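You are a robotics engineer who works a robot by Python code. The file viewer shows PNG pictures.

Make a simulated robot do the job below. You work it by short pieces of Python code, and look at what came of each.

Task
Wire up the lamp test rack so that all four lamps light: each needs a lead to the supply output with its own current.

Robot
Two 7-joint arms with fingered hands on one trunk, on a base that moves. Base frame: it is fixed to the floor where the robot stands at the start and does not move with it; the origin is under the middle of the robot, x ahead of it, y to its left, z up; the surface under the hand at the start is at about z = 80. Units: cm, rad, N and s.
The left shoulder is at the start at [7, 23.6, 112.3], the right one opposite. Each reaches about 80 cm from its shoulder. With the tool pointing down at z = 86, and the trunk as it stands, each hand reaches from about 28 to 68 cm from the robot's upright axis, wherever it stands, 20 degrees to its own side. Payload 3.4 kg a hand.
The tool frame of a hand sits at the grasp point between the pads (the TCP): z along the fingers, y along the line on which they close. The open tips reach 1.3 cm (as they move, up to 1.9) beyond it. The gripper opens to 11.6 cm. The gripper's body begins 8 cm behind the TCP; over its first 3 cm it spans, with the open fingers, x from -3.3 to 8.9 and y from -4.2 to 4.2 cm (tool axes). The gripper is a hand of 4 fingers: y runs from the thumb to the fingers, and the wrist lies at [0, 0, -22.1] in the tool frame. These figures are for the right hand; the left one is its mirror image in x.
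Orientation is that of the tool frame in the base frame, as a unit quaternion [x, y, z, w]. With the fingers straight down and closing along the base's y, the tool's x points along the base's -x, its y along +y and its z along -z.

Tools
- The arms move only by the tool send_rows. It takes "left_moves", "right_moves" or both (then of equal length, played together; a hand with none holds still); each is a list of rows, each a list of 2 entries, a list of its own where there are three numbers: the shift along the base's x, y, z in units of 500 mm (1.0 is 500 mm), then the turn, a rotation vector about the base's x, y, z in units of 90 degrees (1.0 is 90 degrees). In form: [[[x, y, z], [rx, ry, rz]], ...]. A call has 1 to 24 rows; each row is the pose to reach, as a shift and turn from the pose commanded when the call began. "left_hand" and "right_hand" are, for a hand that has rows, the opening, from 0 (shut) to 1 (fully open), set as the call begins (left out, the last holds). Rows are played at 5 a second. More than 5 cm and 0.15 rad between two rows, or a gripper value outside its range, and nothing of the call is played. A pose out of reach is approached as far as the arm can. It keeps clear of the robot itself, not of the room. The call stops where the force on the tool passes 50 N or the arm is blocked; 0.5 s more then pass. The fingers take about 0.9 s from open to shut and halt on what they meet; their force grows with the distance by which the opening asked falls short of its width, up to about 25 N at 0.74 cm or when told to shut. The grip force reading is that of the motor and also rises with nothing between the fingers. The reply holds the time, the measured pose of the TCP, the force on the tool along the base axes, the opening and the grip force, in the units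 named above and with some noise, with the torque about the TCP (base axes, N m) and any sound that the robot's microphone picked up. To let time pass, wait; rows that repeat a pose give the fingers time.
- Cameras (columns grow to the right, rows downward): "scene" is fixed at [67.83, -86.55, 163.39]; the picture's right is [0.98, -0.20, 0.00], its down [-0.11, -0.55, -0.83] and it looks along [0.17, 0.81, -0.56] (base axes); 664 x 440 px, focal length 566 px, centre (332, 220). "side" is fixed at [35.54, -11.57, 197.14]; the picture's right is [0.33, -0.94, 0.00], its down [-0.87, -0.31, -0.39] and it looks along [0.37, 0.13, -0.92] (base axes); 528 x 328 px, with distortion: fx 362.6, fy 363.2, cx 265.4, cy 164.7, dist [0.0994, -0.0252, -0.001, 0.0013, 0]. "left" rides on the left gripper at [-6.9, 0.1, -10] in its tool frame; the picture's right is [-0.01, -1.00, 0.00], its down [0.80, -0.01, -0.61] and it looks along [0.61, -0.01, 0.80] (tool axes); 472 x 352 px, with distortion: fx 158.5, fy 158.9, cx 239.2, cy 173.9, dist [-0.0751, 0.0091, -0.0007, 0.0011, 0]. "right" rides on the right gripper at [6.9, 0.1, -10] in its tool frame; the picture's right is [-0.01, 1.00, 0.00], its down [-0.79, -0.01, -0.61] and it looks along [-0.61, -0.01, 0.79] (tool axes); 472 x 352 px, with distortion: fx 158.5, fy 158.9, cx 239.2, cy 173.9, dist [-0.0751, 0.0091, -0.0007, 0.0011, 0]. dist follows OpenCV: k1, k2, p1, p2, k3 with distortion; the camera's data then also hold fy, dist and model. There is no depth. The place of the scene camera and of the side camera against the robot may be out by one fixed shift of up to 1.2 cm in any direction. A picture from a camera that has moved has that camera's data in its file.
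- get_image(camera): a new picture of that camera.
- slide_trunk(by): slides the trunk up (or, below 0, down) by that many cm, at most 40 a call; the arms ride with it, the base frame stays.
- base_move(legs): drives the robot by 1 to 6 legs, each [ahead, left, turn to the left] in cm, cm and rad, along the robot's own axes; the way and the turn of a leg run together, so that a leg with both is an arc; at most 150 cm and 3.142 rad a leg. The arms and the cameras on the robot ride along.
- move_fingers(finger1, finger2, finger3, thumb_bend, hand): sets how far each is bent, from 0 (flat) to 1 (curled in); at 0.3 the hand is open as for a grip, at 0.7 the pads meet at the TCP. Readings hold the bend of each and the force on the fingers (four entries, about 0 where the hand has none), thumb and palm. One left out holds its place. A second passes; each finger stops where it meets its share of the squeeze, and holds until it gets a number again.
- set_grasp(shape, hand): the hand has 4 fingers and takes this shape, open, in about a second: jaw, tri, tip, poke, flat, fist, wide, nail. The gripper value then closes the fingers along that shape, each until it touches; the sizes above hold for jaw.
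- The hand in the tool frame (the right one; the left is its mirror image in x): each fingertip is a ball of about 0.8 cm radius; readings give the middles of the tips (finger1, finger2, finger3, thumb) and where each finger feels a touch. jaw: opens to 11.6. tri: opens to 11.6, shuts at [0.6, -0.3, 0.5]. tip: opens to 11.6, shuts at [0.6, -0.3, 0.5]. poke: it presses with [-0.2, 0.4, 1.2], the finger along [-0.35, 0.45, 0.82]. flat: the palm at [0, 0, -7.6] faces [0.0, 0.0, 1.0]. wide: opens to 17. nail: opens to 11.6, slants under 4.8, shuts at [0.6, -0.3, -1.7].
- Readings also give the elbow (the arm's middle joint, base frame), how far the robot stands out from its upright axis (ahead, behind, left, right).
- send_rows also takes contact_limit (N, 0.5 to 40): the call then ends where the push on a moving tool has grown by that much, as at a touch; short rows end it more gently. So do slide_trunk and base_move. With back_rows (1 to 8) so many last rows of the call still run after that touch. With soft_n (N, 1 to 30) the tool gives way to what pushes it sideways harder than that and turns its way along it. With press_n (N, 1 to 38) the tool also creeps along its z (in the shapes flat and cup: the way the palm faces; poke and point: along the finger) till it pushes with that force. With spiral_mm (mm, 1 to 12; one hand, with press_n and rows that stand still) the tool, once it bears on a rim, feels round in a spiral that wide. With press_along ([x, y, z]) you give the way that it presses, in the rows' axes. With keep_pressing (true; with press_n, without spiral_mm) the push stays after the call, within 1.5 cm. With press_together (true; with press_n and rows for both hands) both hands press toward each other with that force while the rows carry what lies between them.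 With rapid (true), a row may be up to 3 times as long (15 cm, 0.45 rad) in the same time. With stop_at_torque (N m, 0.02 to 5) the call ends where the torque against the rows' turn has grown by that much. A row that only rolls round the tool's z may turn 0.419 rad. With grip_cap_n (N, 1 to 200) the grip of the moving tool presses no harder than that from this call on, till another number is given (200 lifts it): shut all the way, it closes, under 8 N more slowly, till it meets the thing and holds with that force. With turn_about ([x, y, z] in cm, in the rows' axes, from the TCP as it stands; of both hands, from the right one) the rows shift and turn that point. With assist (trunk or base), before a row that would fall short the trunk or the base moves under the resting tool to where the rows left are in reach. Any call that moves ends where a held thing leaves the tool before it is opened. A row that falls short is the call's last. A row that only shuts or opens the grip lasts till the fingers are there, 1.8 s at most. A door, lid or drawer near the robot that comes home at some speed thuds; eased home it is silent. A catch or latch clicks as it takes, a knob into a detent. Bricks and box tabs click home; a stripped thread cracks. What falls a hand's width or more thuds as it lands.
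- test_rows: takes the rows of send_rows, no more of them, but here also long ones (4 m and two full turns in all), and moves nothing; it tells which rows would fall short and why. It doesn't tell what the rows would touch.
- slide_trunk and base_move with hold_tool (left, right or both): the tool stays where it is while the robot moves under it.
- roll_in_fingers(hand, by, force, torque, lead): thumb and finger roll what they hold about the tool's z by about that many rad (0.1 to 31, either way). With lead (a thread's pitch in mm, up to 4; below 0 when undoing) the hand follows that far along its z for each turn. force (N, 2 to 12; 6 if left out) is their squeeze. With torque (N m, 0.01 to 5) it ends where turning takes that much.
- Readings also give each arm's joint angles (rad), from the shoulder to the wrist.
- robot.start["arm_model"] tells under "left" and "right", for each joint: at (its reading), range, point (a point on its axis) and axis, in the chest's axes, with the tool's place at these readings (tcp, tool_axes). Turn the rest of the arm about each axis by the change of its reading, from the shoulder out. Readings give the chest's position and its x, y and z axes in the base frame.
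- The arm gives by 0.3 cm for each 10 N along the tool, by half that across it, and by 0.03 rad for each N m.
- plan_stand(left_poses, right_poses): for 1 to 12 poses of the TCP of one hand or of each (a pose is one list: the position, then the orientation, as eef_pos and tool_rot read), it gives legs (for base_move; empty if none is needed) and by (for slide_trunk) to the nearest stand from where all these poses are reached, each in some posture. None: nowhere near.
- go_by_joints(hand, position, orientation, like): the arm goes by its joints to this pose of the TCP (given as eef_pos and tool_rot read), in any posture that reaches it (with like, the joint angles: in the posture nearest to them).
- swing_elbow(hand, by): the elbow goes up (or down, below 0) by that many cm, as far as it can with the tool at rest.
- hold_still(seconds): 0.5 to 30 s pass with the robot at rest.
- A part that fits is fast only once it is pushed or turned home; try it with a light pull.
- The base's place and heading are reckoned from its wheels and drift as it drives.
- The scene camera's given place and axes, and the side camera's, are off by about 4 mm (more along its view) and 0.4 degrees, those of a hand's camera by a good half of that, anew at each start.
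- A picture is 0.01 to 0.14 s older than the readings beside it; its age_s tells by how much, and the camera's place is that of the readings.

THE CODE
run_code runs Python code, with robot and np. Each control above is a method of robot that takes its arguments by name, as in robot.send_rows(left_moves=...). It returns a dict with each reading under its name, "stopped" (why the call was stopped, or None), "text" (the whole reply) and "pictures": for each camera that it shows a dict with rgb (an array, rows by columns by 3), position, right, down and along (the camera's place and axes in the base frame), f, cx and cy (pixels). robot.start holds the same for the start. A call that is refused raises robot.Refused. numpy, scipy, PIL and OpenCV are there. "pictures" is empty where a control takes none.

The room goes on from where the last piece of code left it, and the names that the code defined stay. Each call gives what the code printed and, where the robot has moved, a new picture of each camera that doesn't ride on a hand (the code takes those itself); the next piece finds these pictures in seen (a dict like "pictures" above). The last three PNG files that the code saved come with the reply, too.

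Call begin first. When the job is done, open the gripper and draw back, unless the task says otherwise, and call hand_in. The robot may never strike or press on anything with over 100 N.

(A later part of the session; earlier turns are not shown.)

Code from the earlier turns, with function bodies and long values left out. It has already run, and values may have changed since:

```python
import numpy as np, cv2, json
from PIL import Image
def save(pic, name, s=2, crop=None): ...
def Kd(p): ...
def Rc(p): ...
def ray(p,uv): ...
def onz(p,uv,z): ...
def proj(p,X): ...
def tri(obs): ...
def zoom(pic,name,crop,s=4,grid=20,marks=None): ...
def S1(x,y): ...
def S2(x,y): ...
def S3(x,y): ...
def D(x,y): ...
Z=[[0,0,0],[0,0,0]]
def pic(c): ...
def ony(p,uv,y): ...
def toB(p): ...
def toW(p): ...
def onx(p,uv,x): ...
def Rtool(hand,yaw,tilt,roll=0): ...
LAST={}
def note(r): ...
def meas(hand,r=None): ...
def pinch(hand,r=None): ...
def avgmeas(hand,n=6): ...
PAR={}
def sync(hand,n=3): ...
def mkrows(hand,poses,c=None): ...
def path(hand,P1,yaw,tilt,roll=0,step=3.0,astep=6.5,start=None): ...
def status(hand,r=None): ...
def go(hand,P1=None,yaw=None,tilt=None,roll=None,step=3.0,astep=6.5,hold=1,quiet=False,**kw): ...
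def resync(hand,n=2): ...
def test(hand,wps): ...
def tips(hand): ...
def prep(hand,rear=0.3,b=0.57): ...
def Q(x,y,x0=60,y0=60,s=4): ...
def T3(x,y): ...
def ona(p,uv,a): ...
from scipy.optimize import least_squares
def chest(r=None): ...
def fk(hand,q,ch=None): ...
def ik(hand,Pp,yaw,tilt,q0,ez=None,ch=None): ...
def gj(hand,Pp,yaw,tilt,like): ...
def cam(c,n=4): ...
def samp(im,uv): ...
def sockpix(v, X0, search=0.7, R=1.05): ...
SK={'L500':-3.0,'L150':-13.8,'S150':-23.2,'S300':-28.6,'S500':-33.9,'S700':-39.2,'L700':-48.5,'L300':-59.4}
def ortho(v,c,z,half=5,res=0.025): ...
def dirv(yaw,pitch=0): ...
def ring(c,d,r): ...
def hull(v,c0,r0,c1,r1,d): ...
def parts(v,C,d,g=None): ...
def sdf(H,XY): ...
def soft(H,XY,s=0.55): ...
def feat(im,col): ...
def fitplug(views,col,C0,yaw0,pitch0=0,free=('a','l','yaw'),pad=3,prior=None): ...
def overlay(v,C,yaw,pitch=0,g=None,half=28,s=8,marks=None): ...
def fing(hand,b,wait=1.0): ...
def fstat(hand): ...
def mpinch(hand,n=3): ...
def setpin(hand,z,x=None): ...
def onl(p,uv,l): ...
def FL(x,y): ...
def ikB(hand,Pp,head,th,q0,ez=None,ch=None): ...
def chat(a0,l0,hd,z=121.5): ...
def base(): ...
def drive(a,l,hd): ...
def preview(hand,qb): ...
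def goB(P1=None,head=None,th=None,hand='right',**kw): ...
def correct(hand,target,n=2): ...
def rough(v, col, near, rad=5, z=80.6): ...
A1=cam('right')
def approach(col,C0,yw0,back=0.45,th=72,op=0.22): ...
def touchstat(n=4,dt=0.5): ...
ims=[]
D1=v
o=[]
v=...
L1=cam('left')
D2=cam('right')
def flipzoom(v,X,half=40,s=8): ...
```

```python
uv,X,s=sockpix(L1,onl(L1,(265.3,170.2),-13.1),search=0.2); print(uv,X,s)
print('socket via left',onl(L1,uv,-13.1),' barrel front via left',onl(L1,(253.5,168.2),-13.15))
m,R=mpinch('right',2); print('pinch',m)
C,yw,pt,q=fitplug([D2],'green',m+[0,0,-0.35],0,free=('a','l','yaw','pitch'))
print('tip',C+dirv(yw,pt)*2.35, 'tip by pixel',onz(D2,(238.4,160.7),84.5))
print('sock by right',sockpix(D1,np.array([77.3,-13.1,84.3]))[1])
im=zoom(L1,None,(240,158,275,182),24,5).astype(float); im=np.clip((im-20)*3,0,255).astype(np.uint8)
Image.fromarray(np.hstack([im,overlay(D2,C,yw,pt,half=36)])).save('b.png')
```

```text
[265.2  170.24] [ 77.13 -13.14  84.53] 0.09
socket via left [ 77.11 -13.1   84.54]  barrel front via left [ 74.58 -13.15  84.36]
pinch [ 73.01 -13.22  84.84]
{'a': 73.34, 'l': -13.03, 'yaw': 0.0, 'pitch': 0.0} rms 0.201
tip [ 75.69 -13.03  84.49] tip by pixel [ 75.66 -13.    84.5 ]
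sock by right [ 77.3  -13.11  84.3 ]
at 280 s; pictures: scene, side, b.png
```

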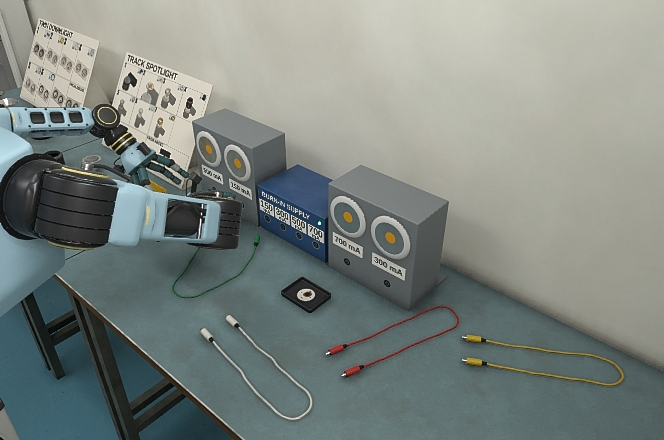

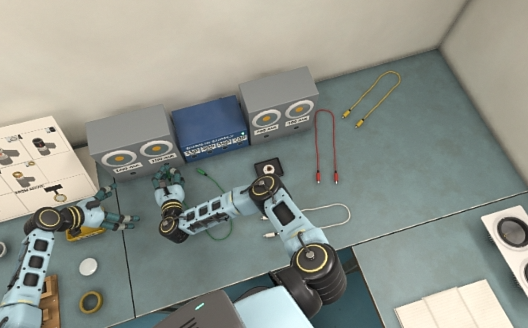

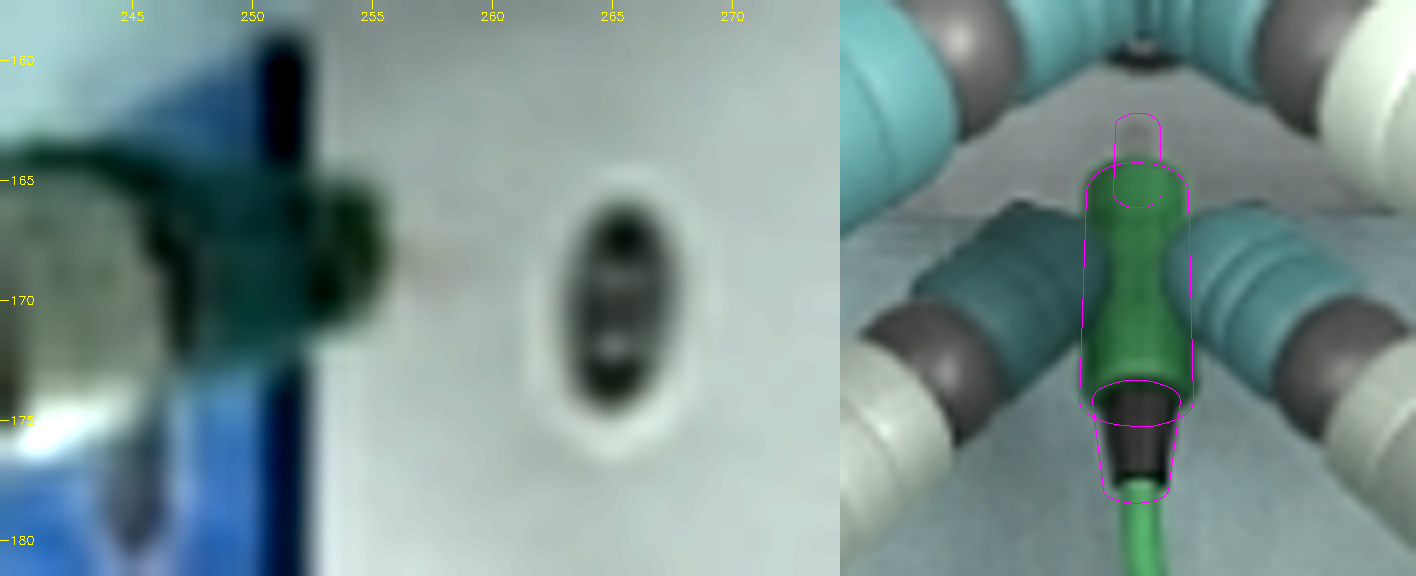

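```python
_ls=least_squares
def least_squares(f,x0,x_scale=None,diff_step=None,**kw):
    if x_scale is None: return _ls(f,x0,**kw)
    st=np.array(x_scale)*0.03
    def jac(x):
        return np.stack([(f(x+np.eye(len(x))[i]*st[i])-f(x-np.eye(len(x))[i]*st[i]))/(2*st[i]) for i in range(len(x))],1)
    return _ls(f,x0,jac=jac,x_scale=x_scale,max_nfev=25,**kw)
def extra(r): return [l for l in r['text'].split('\n') if not l.startswith(('left','right_','right joints','chest','stands','trunk','robot x','time_s'))]
go('right',PAR['right'][0]+[1.0,-0.09,0.13],step=0.5,hold=2)
r=go('right',PAR['right'][0]+[1.2,0,0],step=0.08,hold=0,contact_limit=3.0); fstat('right'); print(extra(r))
L1=cam('left'); D2=cam('right'); print(mpinch('right',2)[0]); fstat('right')
def sideview(v,X=(76,-13,84.5),half=16,s=18):
    c=proj(v,X)[0]; im=zoom(v,None,(c[0]-half,c[1]-half,c[0]+half,c[1]+half),s,5).astype(float)
    return np.clip(im*240/np.percentile(im,98),0,255).astype(np.uint8)
def topview(v):
    im=zoom(v,None,(207,140,271,204),9,10).astype(float); return np.clip(im*240/np.percentile(im,99),0,255).astype(np.uint8)
Image.fromarray(np.hstack([sideview(L1),topview(D2)])).save('b.png')
```

```text
right pinch [ 74.02 -13.1   84.95] err [ 0.01 -0.06 -0.03] aerr [-0.2 -0.1  0.4] F [ 0.41  0.21 -0.47] stop None t 281.5
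right pinch [ 75.05 -13.12  84.92] err [-0.16 -0.07 -0.06] aerr [-0.3 -0.2  0.4] F [-1.72 -0.46 -0.1 ] stop stopped in row 16 (right hand): the force on the tool changed by as much as was asked; the commanded pose now lies on the row's line, as far along as the tool got t 286.1
['time_s: 286.1', "right joints allow a turn about the tool's z of: [6.109, -0.698]", "stopped in row 16 (right hand): the force on the tool changed by as much as was asked; the commanded pose now lies on the row's line, as far along as the tool got"]
tips [-1.96  0.46  0.25 -1.89 -0.52  0.27] bend [0.71, 0.71, 0.71, 0.7] ff [0.1, 0.0, 0.0, 0.0, 0.1, 0.0] touch None F [-1.42 -0.57 -0.02]
["stopped in row 16 (right hand): the force on the tool changed by as much as was asked; the commanded pose now lies on the row's line, as far along as the tool got"]
[ 75.04 -13.06  84.93]
tips [-1.96  0.46  0.25 -1.89 -0.52  0.27] bend [0.71, 0.71, 0.71, 0.7] ff [0.1, 0.0, 0.0, 0.1, 0.1, 0.1] touch None F [-2.32 -0.34  0.02]
at 288 s; pictures: scene, side, b.png
```

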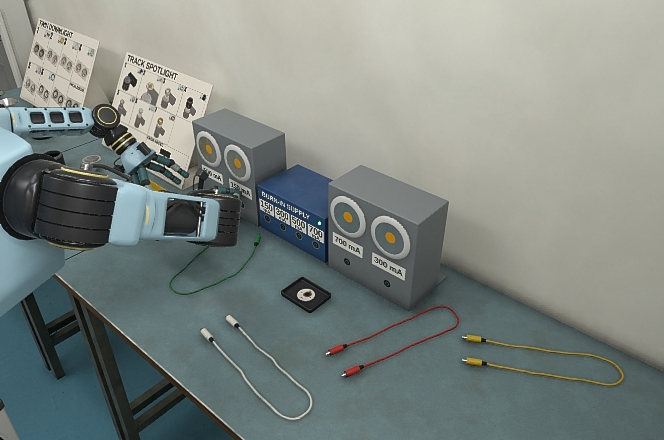

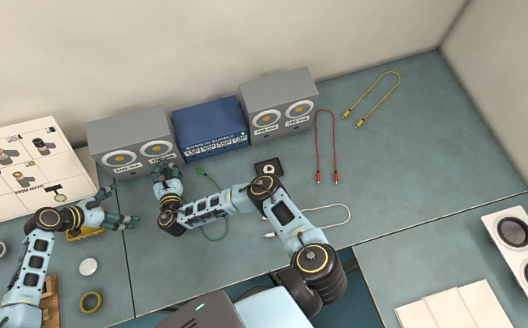

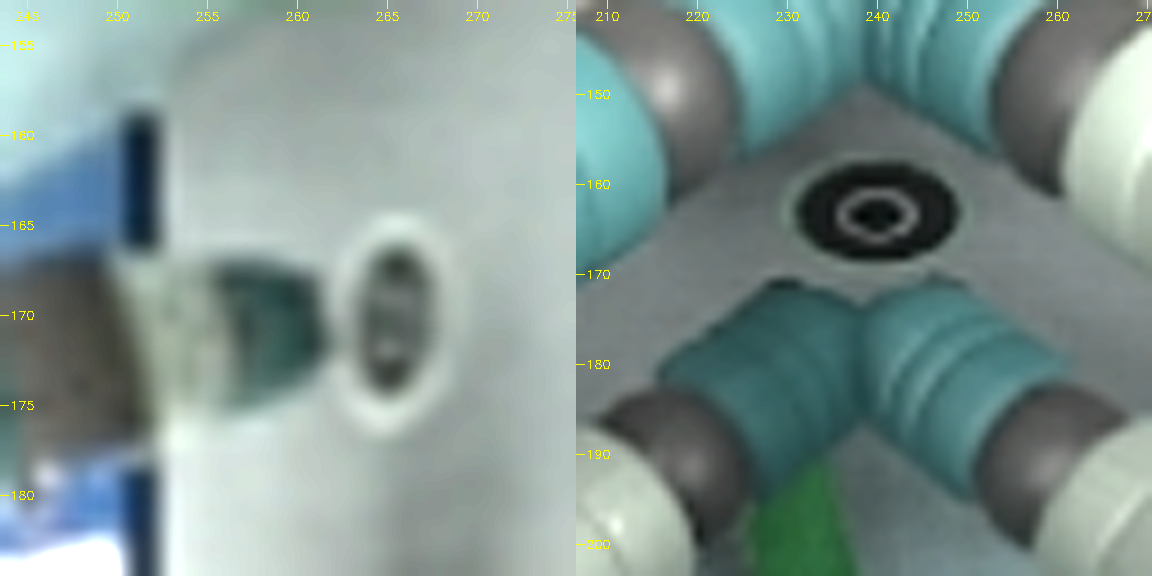

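```python
go('right',PAR['right'][0]+[-4,0,0],step=1,hold=1)
note(robot.send_rows(right_moves=[Z]*5,right_hand=0.3))
A1=cam('right'); o=rough(A1,'green',(72,-13),4.5); print(o)
Image.fromarray(ortho(A1,(71,-13),80.6,6,0.02)).save('b.png')
```

```text
right pinch [ 71.14 -13.    84.95] err [0.11 0.1  0.04] aerr [-0. -0.  0.] F [0.28 0.04 0.3 ] stop None t 289.6
[(array([ 74.68, -12.48,  80.6 ]), np.float64(18.17079489447758), 1.7650000000000003)]
at 291 s; pictures: scene, side, b.png
```

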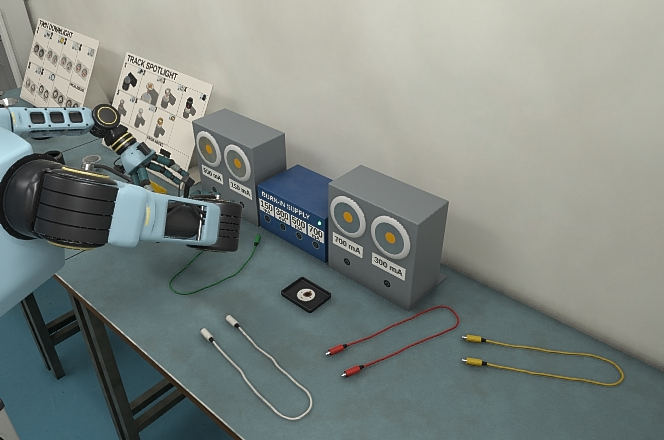

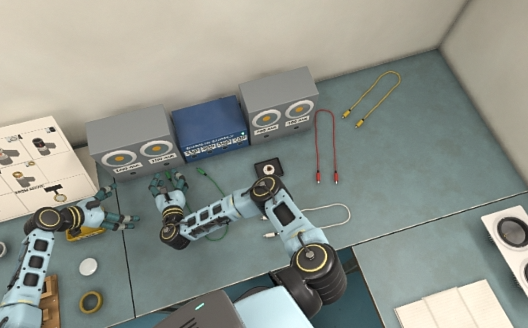

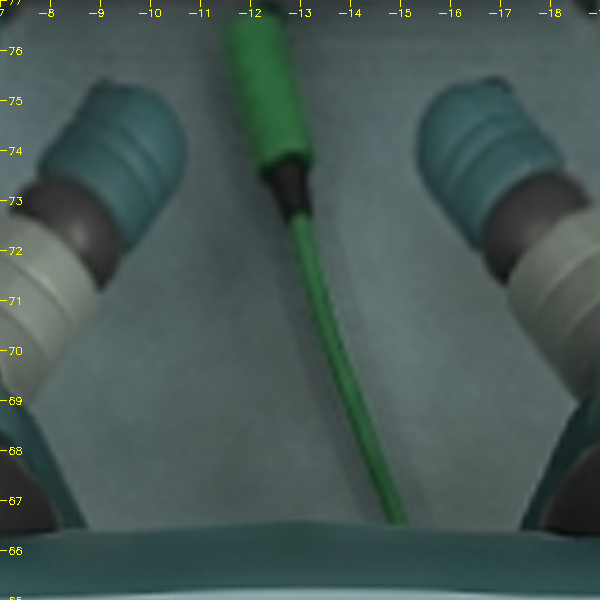

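```python
C,yw,pt,q=fitplug([A1],'green',(75.1,-12.4,80.55),10)
Image.fromarray(overlay(A1,C,yw)).save('b.png')
note(robot.send_rows(right_moves=[Z]*5,right_hand=0.18))
back=0.9
goB(C-dirv(yw)*1.5+[0,0,2.2],yw,72,step=1.5,hold=2)
A=cam('right'); C,yw,pt,q=fitplug([A],'green',C,yw)
tg=C-dirv(yw)*back+dirv(yw-90)*0.08; tg[2]=81.1
m,R=mpinch('right',3); r=goB(PAR['right'][0]+tg-m,step=0.2,hold=2,contact_limit=3); fstat('right'); print(tg)
A=cam('right'); C2,yw2,pt,q=fitplug([A],'green',C,yw)
Image.fromarray(np.hstack([overlay(A,C2,yw2,half=32,s=9),topview(A)])).save('b.png')
```

```text
{'a': 74.97, 'l': -12.41, 'yaw': 13.99} rms 0.077
right pinch [ 73.8  -12.9   82.74] err [ 0.29 -0.12 -0.01] aerr [-0.  -0.1 -0.2] F [-0.03  0.36 -0.01] stop None t 294.6
{'a': 74.91, 'l': -12.28, 'yaw': 14.37} rms 0.077
right pinch [ 73.87 -12.6   81.33] err [-0.02  0.02  0.04] aerr [-0.  -0.1 -0.2] F [0.4  0.16 0.01] stop None t 298.3
tips [-1.86  1.8   0.58 -1.86 -1.77  0.44] bend [0.63, 0.63, 0.63, 0.63] ff [0.1, 0.0, 0.0, 0.0, 0.0, 0.0] touch None F [0.4  0.16 0.01]
[ 74.06 -12.59  81.1 ]
{'a': 75.08, 'l': -12.24, 'yaw': 14.39} rms 0.078
at 298 s; pictures: scene, side, b.png
```

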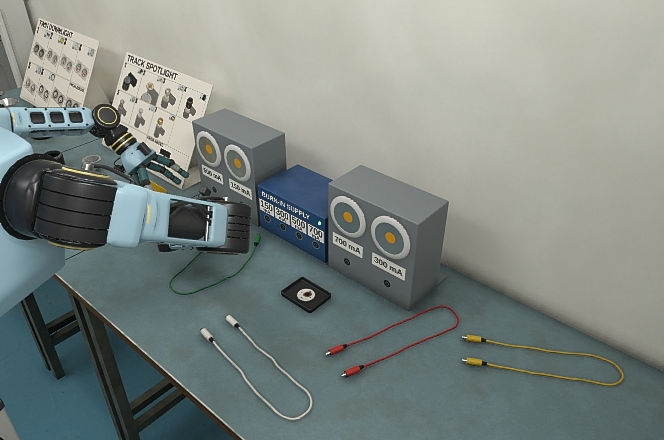

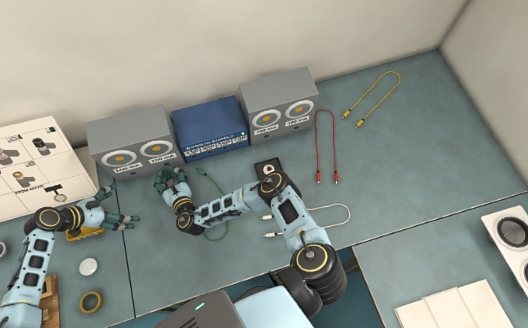

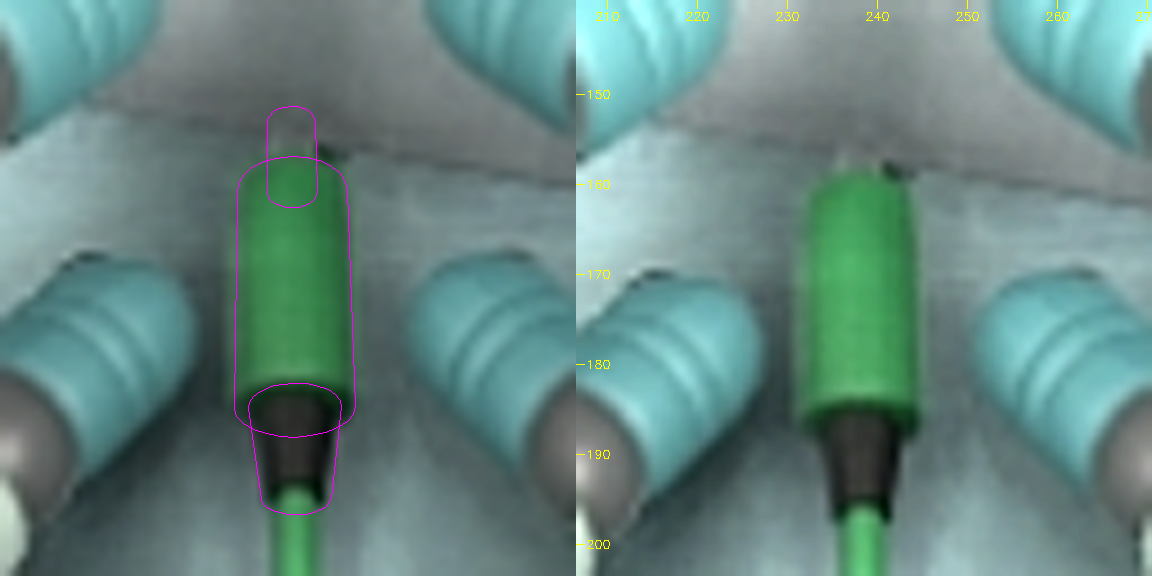

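```python
go('right',PAR['right'][0]+dirv(yw)*0.2+dirv(yw+90)*0.06+[0,0,-0.35],step=0.2,hold=1)
r=note(robot.send_rows(right_moves=[Z]*6,press_n=8,press_along=[0,0,-1])); print(pinch('right'),extra(r)); fstat('right'); print(r.get('right_touch'))
r=note(robot.send_rows(right_moves=[Z]*6,right_hand=0.0,grip_cap_n=8,press_n=8,press_along=[0,0,-1])); print(pinch('right'),extra(r)); fstat('right')
resync('right',1)
go('right',PAR['right'][0]+[-0.3,0,1.2],step=0.4,hold=1); touchstat(4)
A=cam('right',2); Image.fromarray(np.hstack([topview(A),sideview(cam('left',2),(74.5,-12.5,82))])).save('b.png')
```

```text
right pinch [ 74.07 -12.65  80.88] err [ 0.01 -0.14 -0.06] aerr [-0.  -0.1 -0.2] F [-0.8 -0.9  0.5] stop None t 299.4
[ 74.11 -12.48  80.67] []
tips [-1.84  1.87  0.51 -1.86 -1.77  0.44] bend [0.63, 0.63, 0.63, 0.63] ff [0.1, 5.3, 3.5, 0.0, 0.0, 0.0] touch [None, [-2.33, 2.01, 1.28], [-2.41, -1.9, 1.35], None] F [ 0.39 -0.56  5.88]
[None, [-2.33, 2.01, 1.28], [-2.41, -1.9, 1.35], None]
[ 74.1  -12.52  80.69] []
tips [-1.91  1.36  0.53 -1.93 -1.07  0.49] bend [0.71, 0.66, 0.68, 0.71] ff [0.0, 13.3, 9.7, 0.0, 0.1, 0.0] touch [None, [-2.11, 1.13, 0.93], [-2.02, -0.61, 0.79], None] F [-0.03 -0.8   7.84]
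right pinch [ 73.83 -12.57  81.82] err [ 0.04 -0.05 -0.07] aerr [0.1 0.3 0.1] F [ 0.28 -0.46  0.4 ] stop None t 304.4
t 306.4 touch [-1.87  0.81  0.49 -1.91 -0.52  0.49] tips [-1.93  1.25  0.44 -1.93 -1.07  0.49] f [8.6 8.6]
at 306 s; pictures: scene, side, b.png
```

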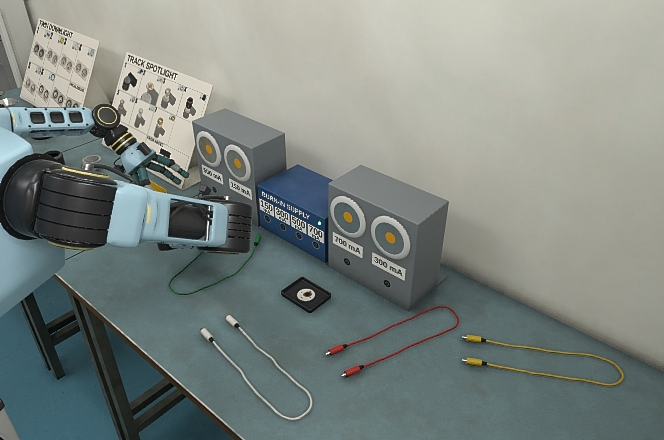

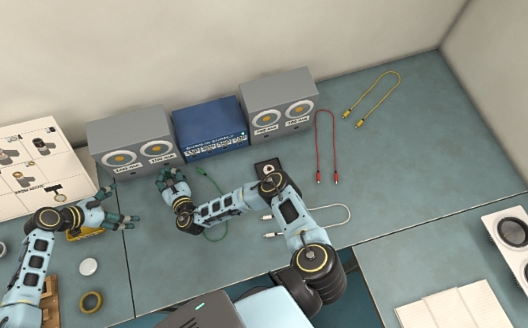

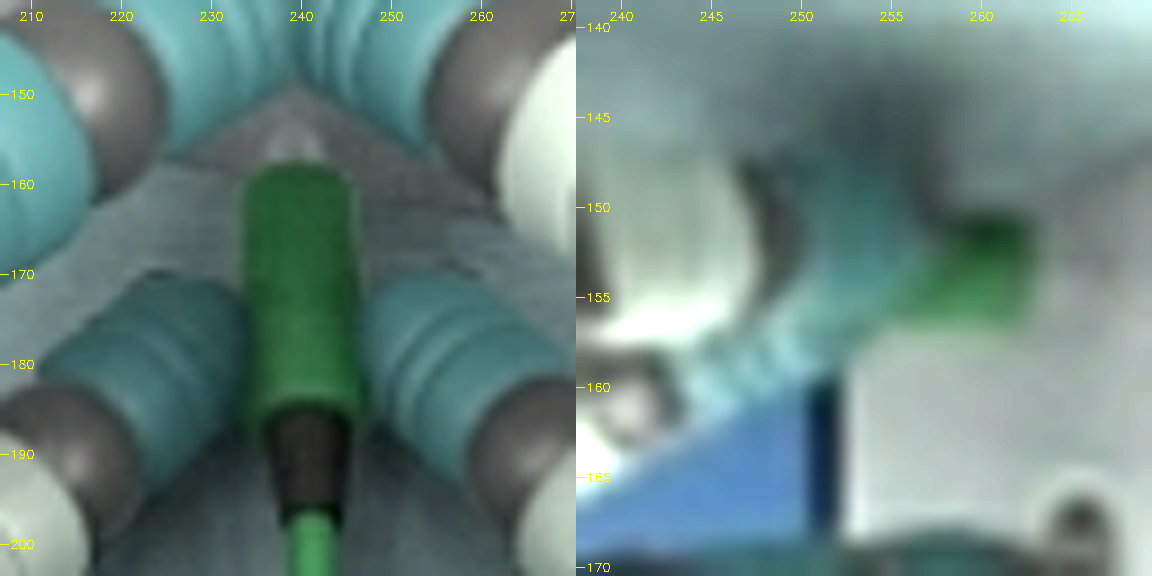

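```python
goB((72.3,-12.8,83),7,72,step=1,astep=4,hold=0,quiet=True)
goB((72.9,-13.0,84.45),0,72,step=1,astep=4,hold=2); touchstat(2)
L1=cam('left'); D2=cam('right')
m,R=mpinch('right',1)
C,yw,pt,q=fitplug([D2],'green',m+[0.8,0,0.05],0.1,free=('a','l','yaw'))
print('pinch',m,'tip',C+dirv(yw,pt)*2.35)
Image.fromarray(np.hstack([sideview(L1),topview(D2)])).save('b.png')
```

```text
right pinch [ 73.02 -13.05  84.06] err [ 0.13 -0.06 -0.39] aerr [0.2 0.4 0.2] F [ 0.56 -0.47  0.1 ] stop None t 308.2
t 309.2 touch [-1.9   0.8   0.45 -1.91 -0.53  0.48] tips [-1.93  1.25  0.44 -1.93 -1.07  0.49] f [8.6  8.55]
{'a': 73.66, 'l': -13.11, 'yaw': 1.49} rms 0.108
pinch [ 73.02 -13.06  84.07] tip [ 76.01 -13.05  84.12]
at 310 s; pictures: scene, side, b.png
```

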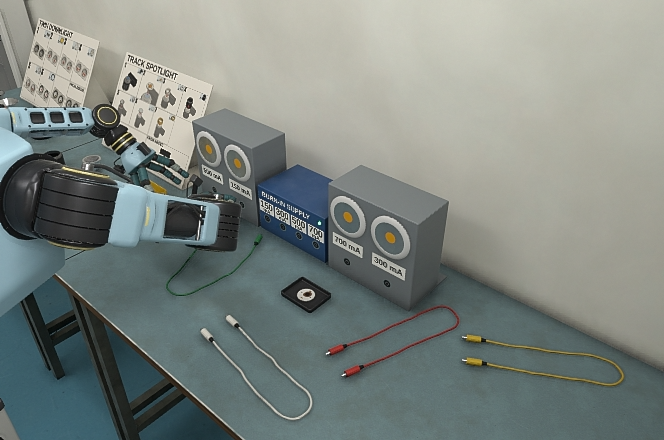

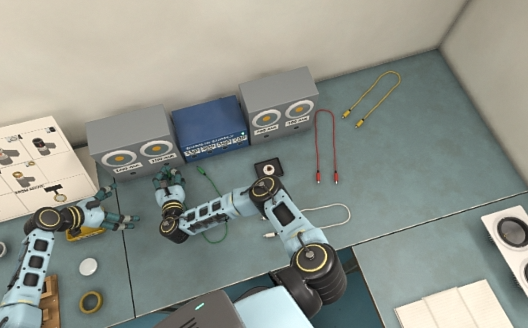

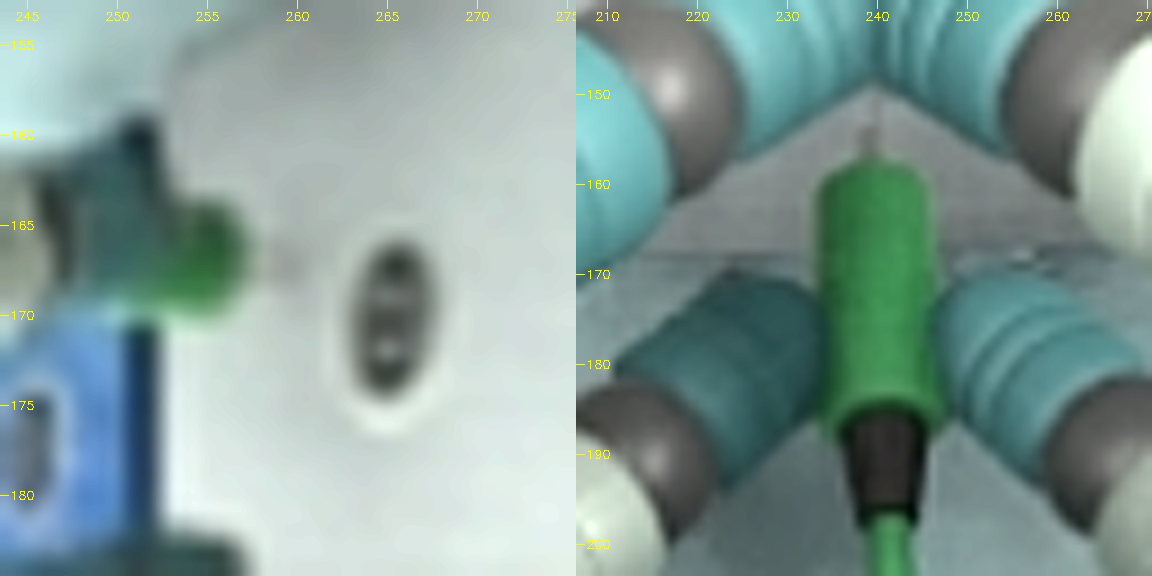

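```python
print(onl(L1,(259.3,167.2),-13.1))
goB(PAR['right'][0]+[0.5,0.0,0.42],-1.3,72,step=0.3,hold=3); touchstat(1)
L1=cam('left'); D2=cam('right')
m,R=mpinch('right',1)
C,yw,pt,q=fitplug([D2],'green',m+[0.7,0,0.05],0.1,free=('a','l','yaw'))
print('pinch',m,'tip',C+dirv(yw,pt)*2.35)
Image.fromarray(np.hstack([sideview(L1),topview(D2)])).save('b.png')
```

```text
[ 75.81 -13.1   84.06]
right pinch [ 73.48 -13.2   84.71] err [ 0.1  -0.21 -0.16] aerr [0.1 0.6 0.1] F [-0.43 -0.08 -0.31] stop None t 311.0
t 311.5 touch [-1.94  0.8   0.51 -1.85 -0.46  0.52] tips [-1.93  1.25  0.44 -1.93 -1.07  0.49] f [8.6 8.7]
{'a': 73.93, 'l': -13.02, 'yaw': 0.27} rms 0.12
pinch [ 73.47 -13.2   84.69] tip [ 76.28 -13.01  84.74]
at 312 s; pictures: scene, side, b.png
```

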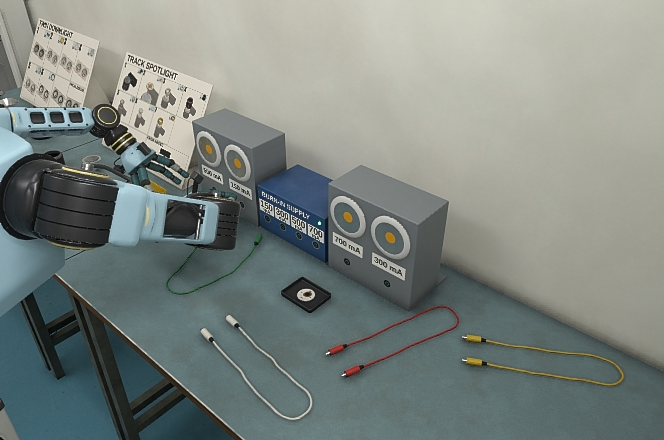

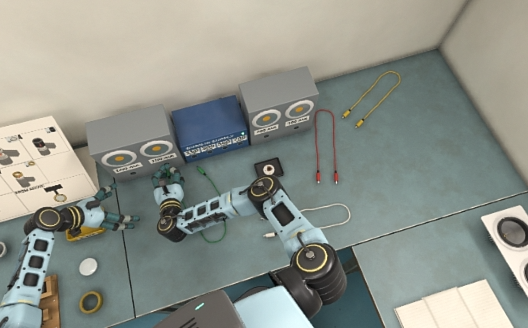

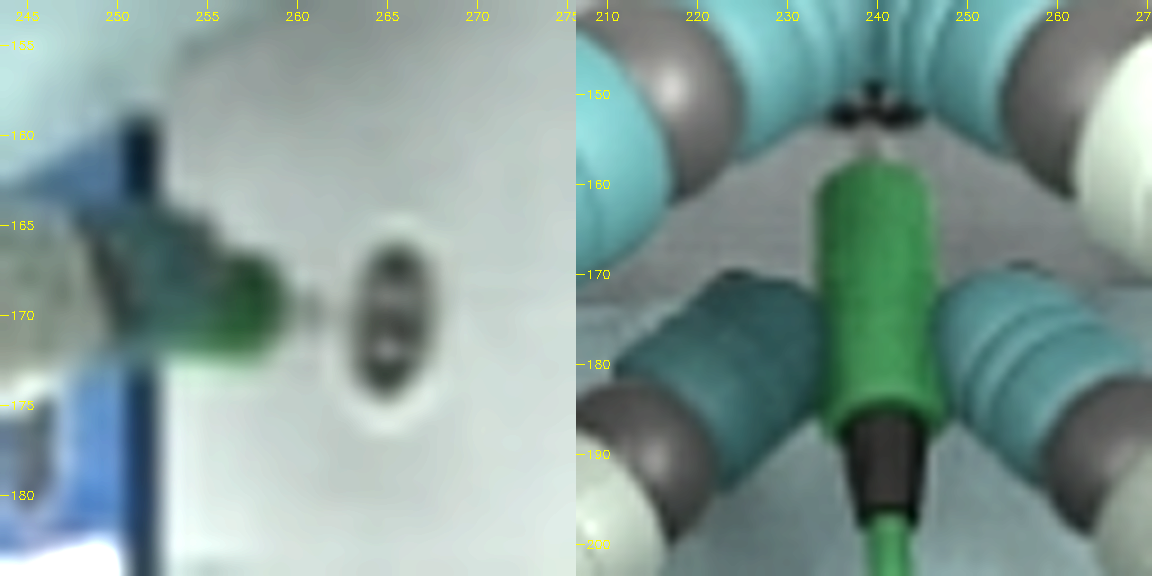

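```python
r=go('right',PAR['right'][0]+[1.9,-0.03,0.02],step=0.1,hold=1,contact_limit=4.0); fstat('right'); print(extra(r))
L1=cam('left'); D2=cam('right'); print(mpinch('right',1)[0]); fstat('right')
Image.fromarray(np.hstack([sideview(L1),topview(D2)])).save('b.png')
```

```text
right pinch [ 74.55 -12.97  84.62] err [-0.72  0.05 -0.27] aerr [0.2 0.7 0.1] F [-0.24 -0.32  0.5 ] stop stopped in row 16 (right hand): the force on the tool changed by as much as was asked; the commanded pose now lies on the row's line, as far along as the tool got t 315.6
['time_s: 315.6', "right joints allow a turn about the tool's z of: [5.934, -0.698]", "stopped in row 16 (right hand): the force on the tool changed by as much as was asked; the commanded pose now lies on the row's line, as far along as the tool got"]
tips [-1.93  1.25  0.44 -1.93 -1.07  0.49] bend [0.71, 0.66, 0.68, 0.71] ff [0.1, 9.1, 8.7, 0.0, 0.0, 0.0] touch [None, [-1.92, 0.82, 0.5], [-1.88, -0.51, 0.51], None] F [-1.02 -0.69  0.02]
["stopped in row 16 (right hand): the force on the tool changed by as much as was asked; the commanded pose now lies on the row's line, as far along as the tool got"]
[ 74.55 -12.98  84.62]
tips [-1.93  1.25  0.44 -1.93 -1.07  0.49] bend [0.71, 0.66, 0.68, 0.71] ff [0.1, 9.2, 8.7, 0.0, 0.0, 0.0] touch [None, [-1.9, 0.76, 0.44], [-1.88, -0.46, 0.49], None] F [-1.21 -0.62 -0.11]
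at 317 s; pictures: scene, side, b.png
```

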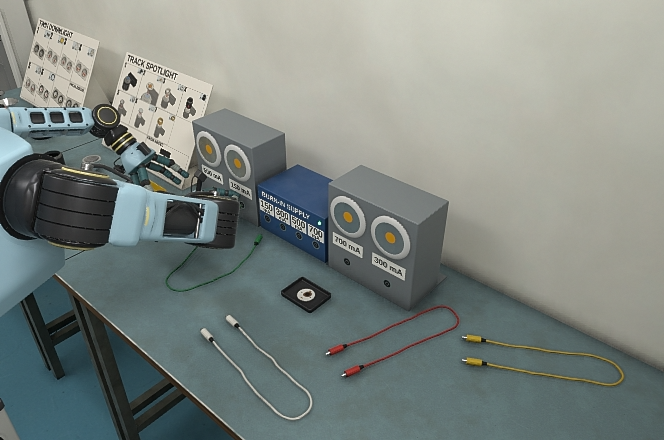

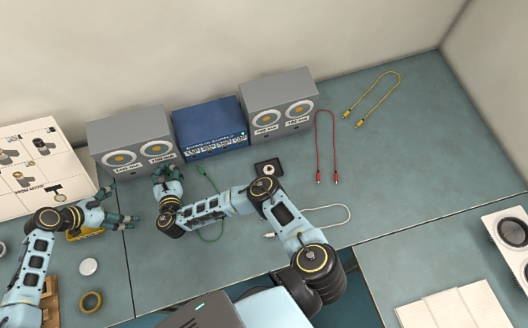

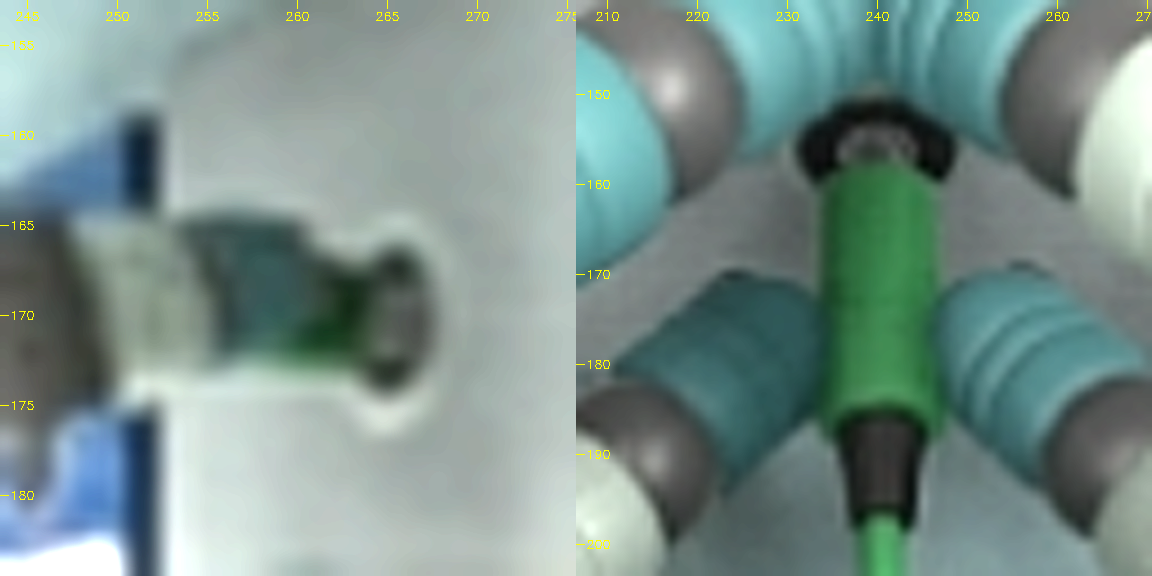

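```python
r=go('right',PAR['right'][0]+[1.0,0,0.0],step=0.07,hold=2,contact_limit=10.0); fstat('right'); print(extra(r))
L1=cam('left'); D2=cam('right'); print(mpinch('right',1)[0]); fstat('right'); print(LAST['r']['right_torque'])
Image.fromarray(np.hstack([sideview(L1),topview(D2)])).save('b.png')
```

```text
right pinch [ 74.87 -12.97  84.44] err [-0.67  0.01 -0.18] aerr [0.  0.4 0.2] F [-3.64 -0.51 -0.8 ] stop stopped in row 15 (right hand): the force on the tool changed by as much as was asked; the commanded pose now lies on the row's line, as far along as the tool got t 320.7
['time_s: 320.7', "right joints allow a turn about the tool's z of: [5.934, -0.698]", "stopped in row 15 (right hand): the force on the tool changed by as much as was asked; the commanded pose now lies on the row's line, as far along as the tool got"]
tips [-1.93  1.25  0.44 -1.99 -1.1   0.47] bend [0.71, 0.67, 0.68, 0.71] ff [0.0, 10.2, 9.7, 0.0, 0.1, 0.0] touch [None, [-1.85, 0.79, 0.58], [-1.91, -0.55, 0.47], None] F [-4.94 -0.54 -0.32]
["stopped in row 15 (right hand): the force on the tool changed by as much as was asked; the commanded pose now lies on the row's line, as far along as the tool got"]
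[ 74.88 -12.99  84.48]
tips [-1.93  1.25  0.44 -1.99 -1.1   0.47] bend [0.71, 0.67, 0.68, 0.71] ff [0.0, 10.2, 9.5, 0.0, 0.0, 0.0] touch [None, [-1.82, 0.85, 0.47], [-1.85, -0.56, 0.5], None] F [-4.97 -0.36 -0.05]
[-0.04, 0.08, 0.0]
at 322 s; pictures: scene, side, b.png
```

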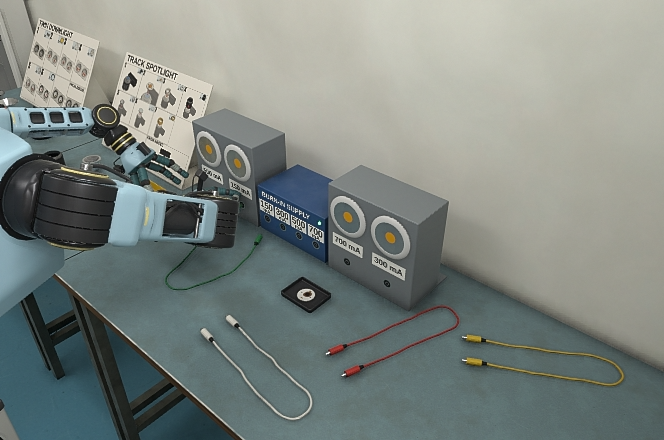

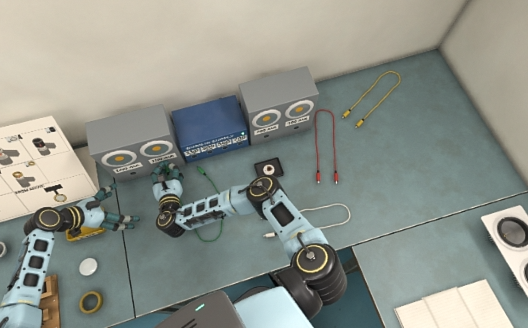

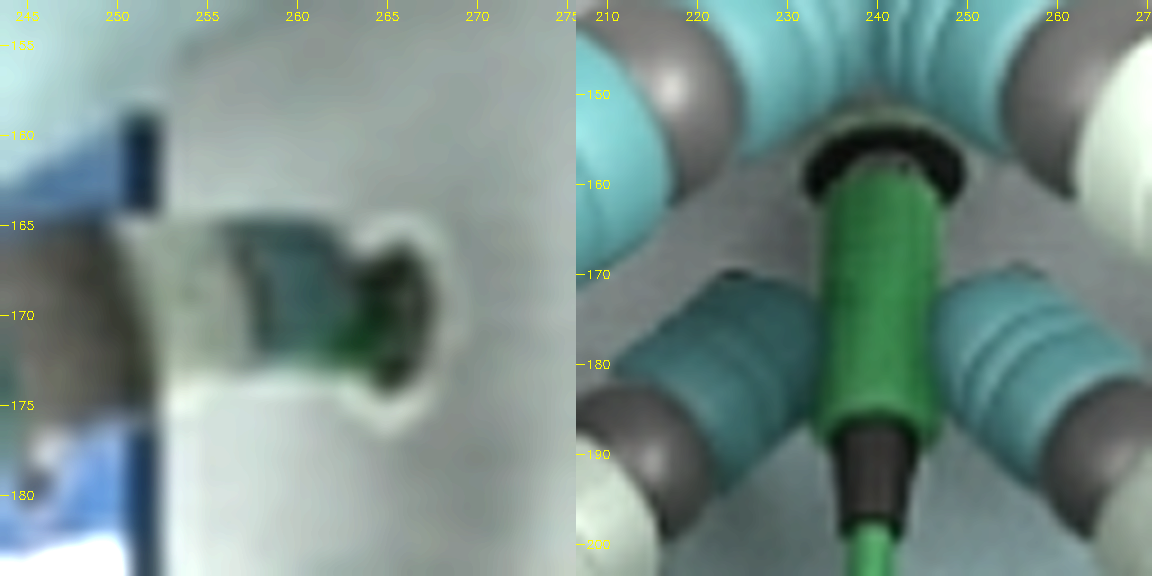

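```python
goB(PAR['right'][0]+[0,-0.07,0.03],th=77,step=0.2,astep=1.0,hold=2); fstat('right')
for f in (10,14):
    r=note(robot.send_rows(right_moves=[Z]*8,press_n=f,press_along=toW([1,0,0]).tolist())); print(f,pinch('right'),extra(r),[k for k in r if 'sound' in k or 'heard' in k]); fstat('right')
resync('right',1)
L1=cam('left'); D2=cam('right'); print(mpinch('right',1)[0]); fstat('right')
Image.fromarray(np.hstack([sideview(L1),topview(D2)])).save('b.png')
```

```text
right pinch [ 74.83 -12.99  84.54] err [-0.06  0.07  0.03] aerr [ 0.1  0.  -0.4] F [-4.03 -0.78 -0.75] stop None t 323.8
tips [-1.93  1.25  0.44 -1.99 -1.1   0.47] bend [0.71, 0.67, 0.68, 0.71] ff [0.0, 10.0, 9.3, 0.1, 0.0, 0.0] touch [None, [-1.91, 0.85, 0.47], [-1.95, -0.48, 0.51], None] F [-4.03 -0.78 -0.75]
10 [ 74.91 -12.93  84.65] [] []
tips [-1.93  1.25  0.44 -1.91 -1.01  0.52] bend [0.71, 0.67, 0.68, 0.71] ff [0.1, 11.3, 10.0, 0.1, 0.0, 0.1] touch [None, [-1.97, 0.77, 0.53], [-1.9, -0.49, 0.48], None] F [-8.   -0.46 -0.63]
14 [ 75.11 -13.15  84.6 ] [] []
tips [-1.93  1.25  0.44 -1.86 -1.09  0.44] bend [0.71, 0.66, 0.69, 0.71] ff [0.1, 11.2, 10.4, 0.1, 0.0, 0.0] touch [None, [-1.88, 0.75, 0.56], [-1.83, -0.51, 0.39], None] F [-11.57  -0.58  -0.24]
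[ 75.11 -13.16  84.63]
tips [-1.93  1.25  0.44 -1.86 -1.09  0.44] bend [0.71, 0.66, 0.69, 0.71] ff [0.1, 11.0, 10.3, 0.1, 0.1, 0.0] touch [None, [-1.89, 0.84, 0.55], [-1.87, -0.54, 0.39], None] F [-8.68 -0.07 -0.24]
at 329 s; pictures: scene, side, b.png
```

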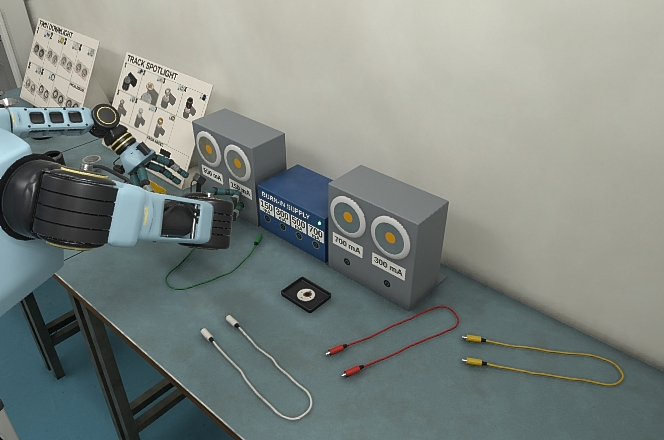

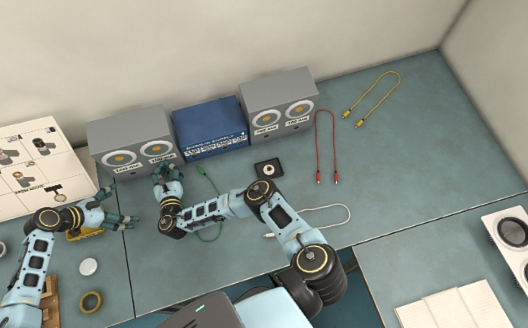

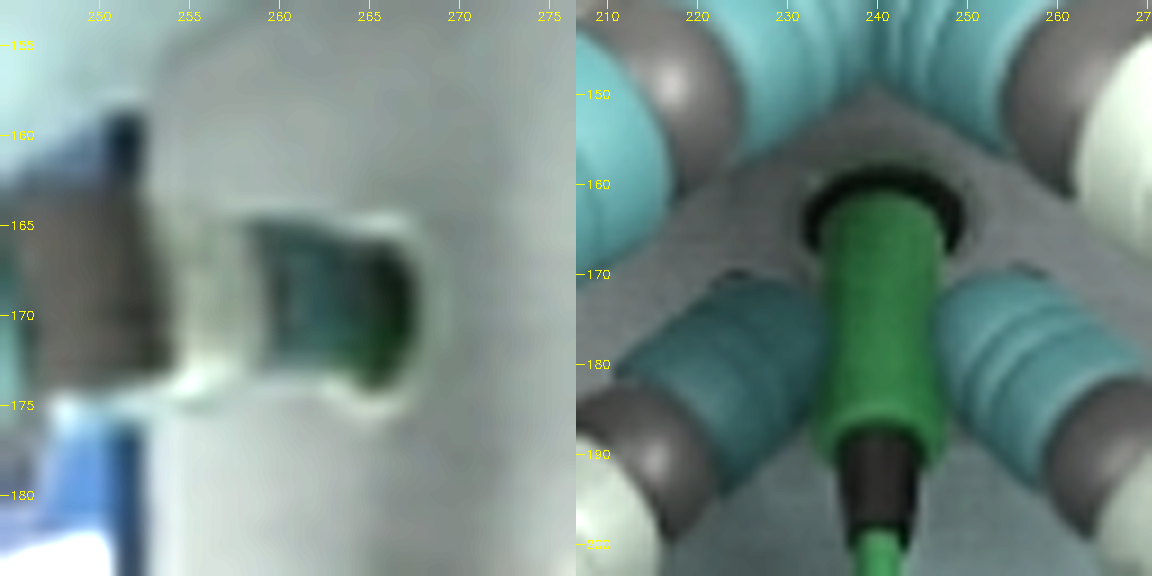

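```python
r=note(robot.send_rows(right_moves=[Z]*10,press_n=18,press_along=toW([1,0,0]).tolist())); print(pinch('right'),extra(r)); fstat('right')
D2=cam('right',3); resync('right',1); fstat('right')
go('right',PAR['right'][0]+[-0.15,0,0],step=0.1,hold=2); fstat('right')
note(robot.send_rows(right_moves=[Z]*5,right_hand=0.25)); status('right')
goB(PAR['right'][0]+[-2.5,0,0.8],0,72,step=0.7,hold=2)
L1=cam('left'); D3=cam('right')
C,yw,pt,q=fitplug([D3,L1],'green',(75.8,-13.1,84.5),0.1,0.1,free=('a','l','z','yaw','pitch'))
Image.fromarray(np.hstack([topview(D2),sideview(L1),topview(D3)])).save('b.png')
```

```text
[ 75.38 -12.92  84.72] ['heard: snap']
tips [-1.93  1.25  0.44 -1.86 -1.09  0.44] bend [0.71, 0.66, 0.69, 0.71] ff [0.0, 11.9, 9.4, 0.0, 0.0, 0.0] touch [None, [-1.92, 0.79, 0.45], [-1.92, -0.44, 0.48], None] F [-15.98  -1.81  -0.04]
tips [-1.93  1.25  0.44 -1.86 -1.09  0.44] bend [0.71, 0.66, 0.69, 0.71] ff [0.0, 11.7, 9.4, 0.1, 0.1, 0.0] touch [None, [-1.82, 0.85, 0.47], [-1.95, -0.48, 0.46], None] F [-17.45  -2.55   0.07]
right pinch [ 75.38 -12.92  84.7 ] err [ 0.15  0.   -0.02] aerr [-0.  -0.1  0. ] F [-14.86  -1.16   1.07] stop None t 332.6
tips [-1.93  1.25  0.44 -1.86 -1.09  0.44] bend [0.71, 0.66, 0.69, 0.71] ff [0.0, 11.7, 9.4, 0.1, 0.0, 0.0] touch [None, [-1.94, 0.79, 0.45], [-1.91, -0.47, 0.46], None] F [-14.86  -1.16   1.07]
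right pinch [ 75.26 -12.91  84.54] err [ 0.02  0.01 -0.18] aerr [-0.  -0.2  0.2] F [-0.99 -0.43  0.06] stop None t 335.7
right pinch [ 73.58 -13.    85.63] err [ 0.84 -0.07  0.11] aerr [-0.3 -0.3  0. ] F [-0.57 -0.17  0.51] stop None t 337.0
{'a': 75.75, 'l': -13.18, 'z': 84.58, 'yaw': -2.53, 'pitch': 1.35} rms 0.193
at 337 s; pictures: scene, side, b.png
```

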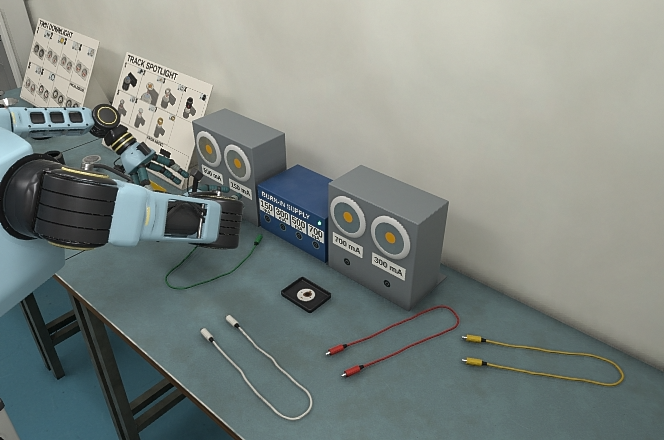

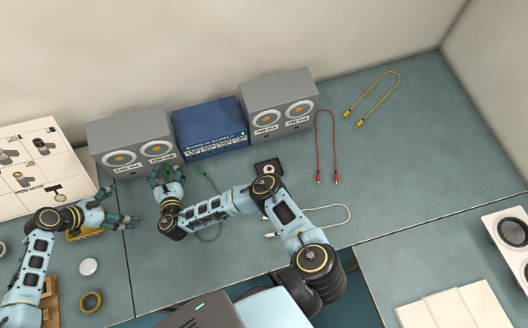

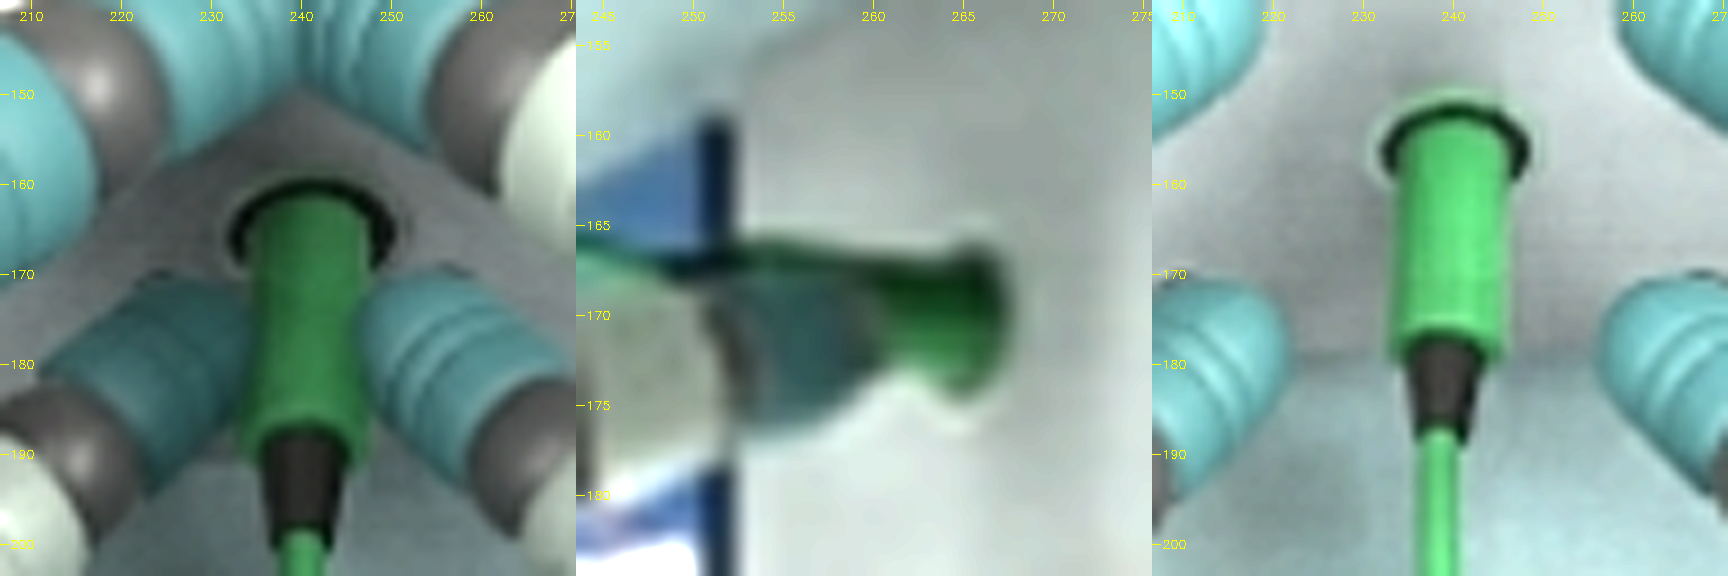

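```python
resync('right',2)
goB(PAR['right'][0]+[-2.5,0,4.5],0,72,step=1.5,hold=0)
goB((67.5,-22,88),35,70,hold=0)
goB((69,-25,85),58,70,hold=3); print(LAST['r']['right_joint angles'],toB(LAST['r']['right_elbow']))
A1=cam('right'); o=rough(A1,'green',(71,-24),4.5); print(o)
Image.fromarray(ortho(A1,(71,-24),80.6,6,0.02)).save('b.png'); save(A1,'a.png',2)
```

```text
right pinch [ 71.2  -13.19  89.92] err [ 0.13 -0.21 -0.21] aerr [ 0.4 -0.1 -0.3] F [-0.52  0.14  0.4 ] stop None t 339.3
right pinch [ 67.66 -22.17  87.8 ] err [ 0.16 -0.18 -0.2 ] aerr [ 0.1  0.1 -0.2] F [-0.2 -0.1 -0.2] stop None t 341.2
right pinch [ 69.13 -25.16  84.69] err [ 0.14 -0.17 -0.31] aerr [ 0.2  0.4 -0.1] F [-0.2  -0.14  0.13] stop None t 343.5
[1.098, 1.159, -1.888, 1.752, -1.662, -0.344, -1.819] [ 45.71 -62.25 114.37]
[(array([ 73.62, -22.82,  80.6 ]), np.float64(22.70427367759234), 1.9075)]
at 343 s; pictures: scene, side, b.png, a.png
```

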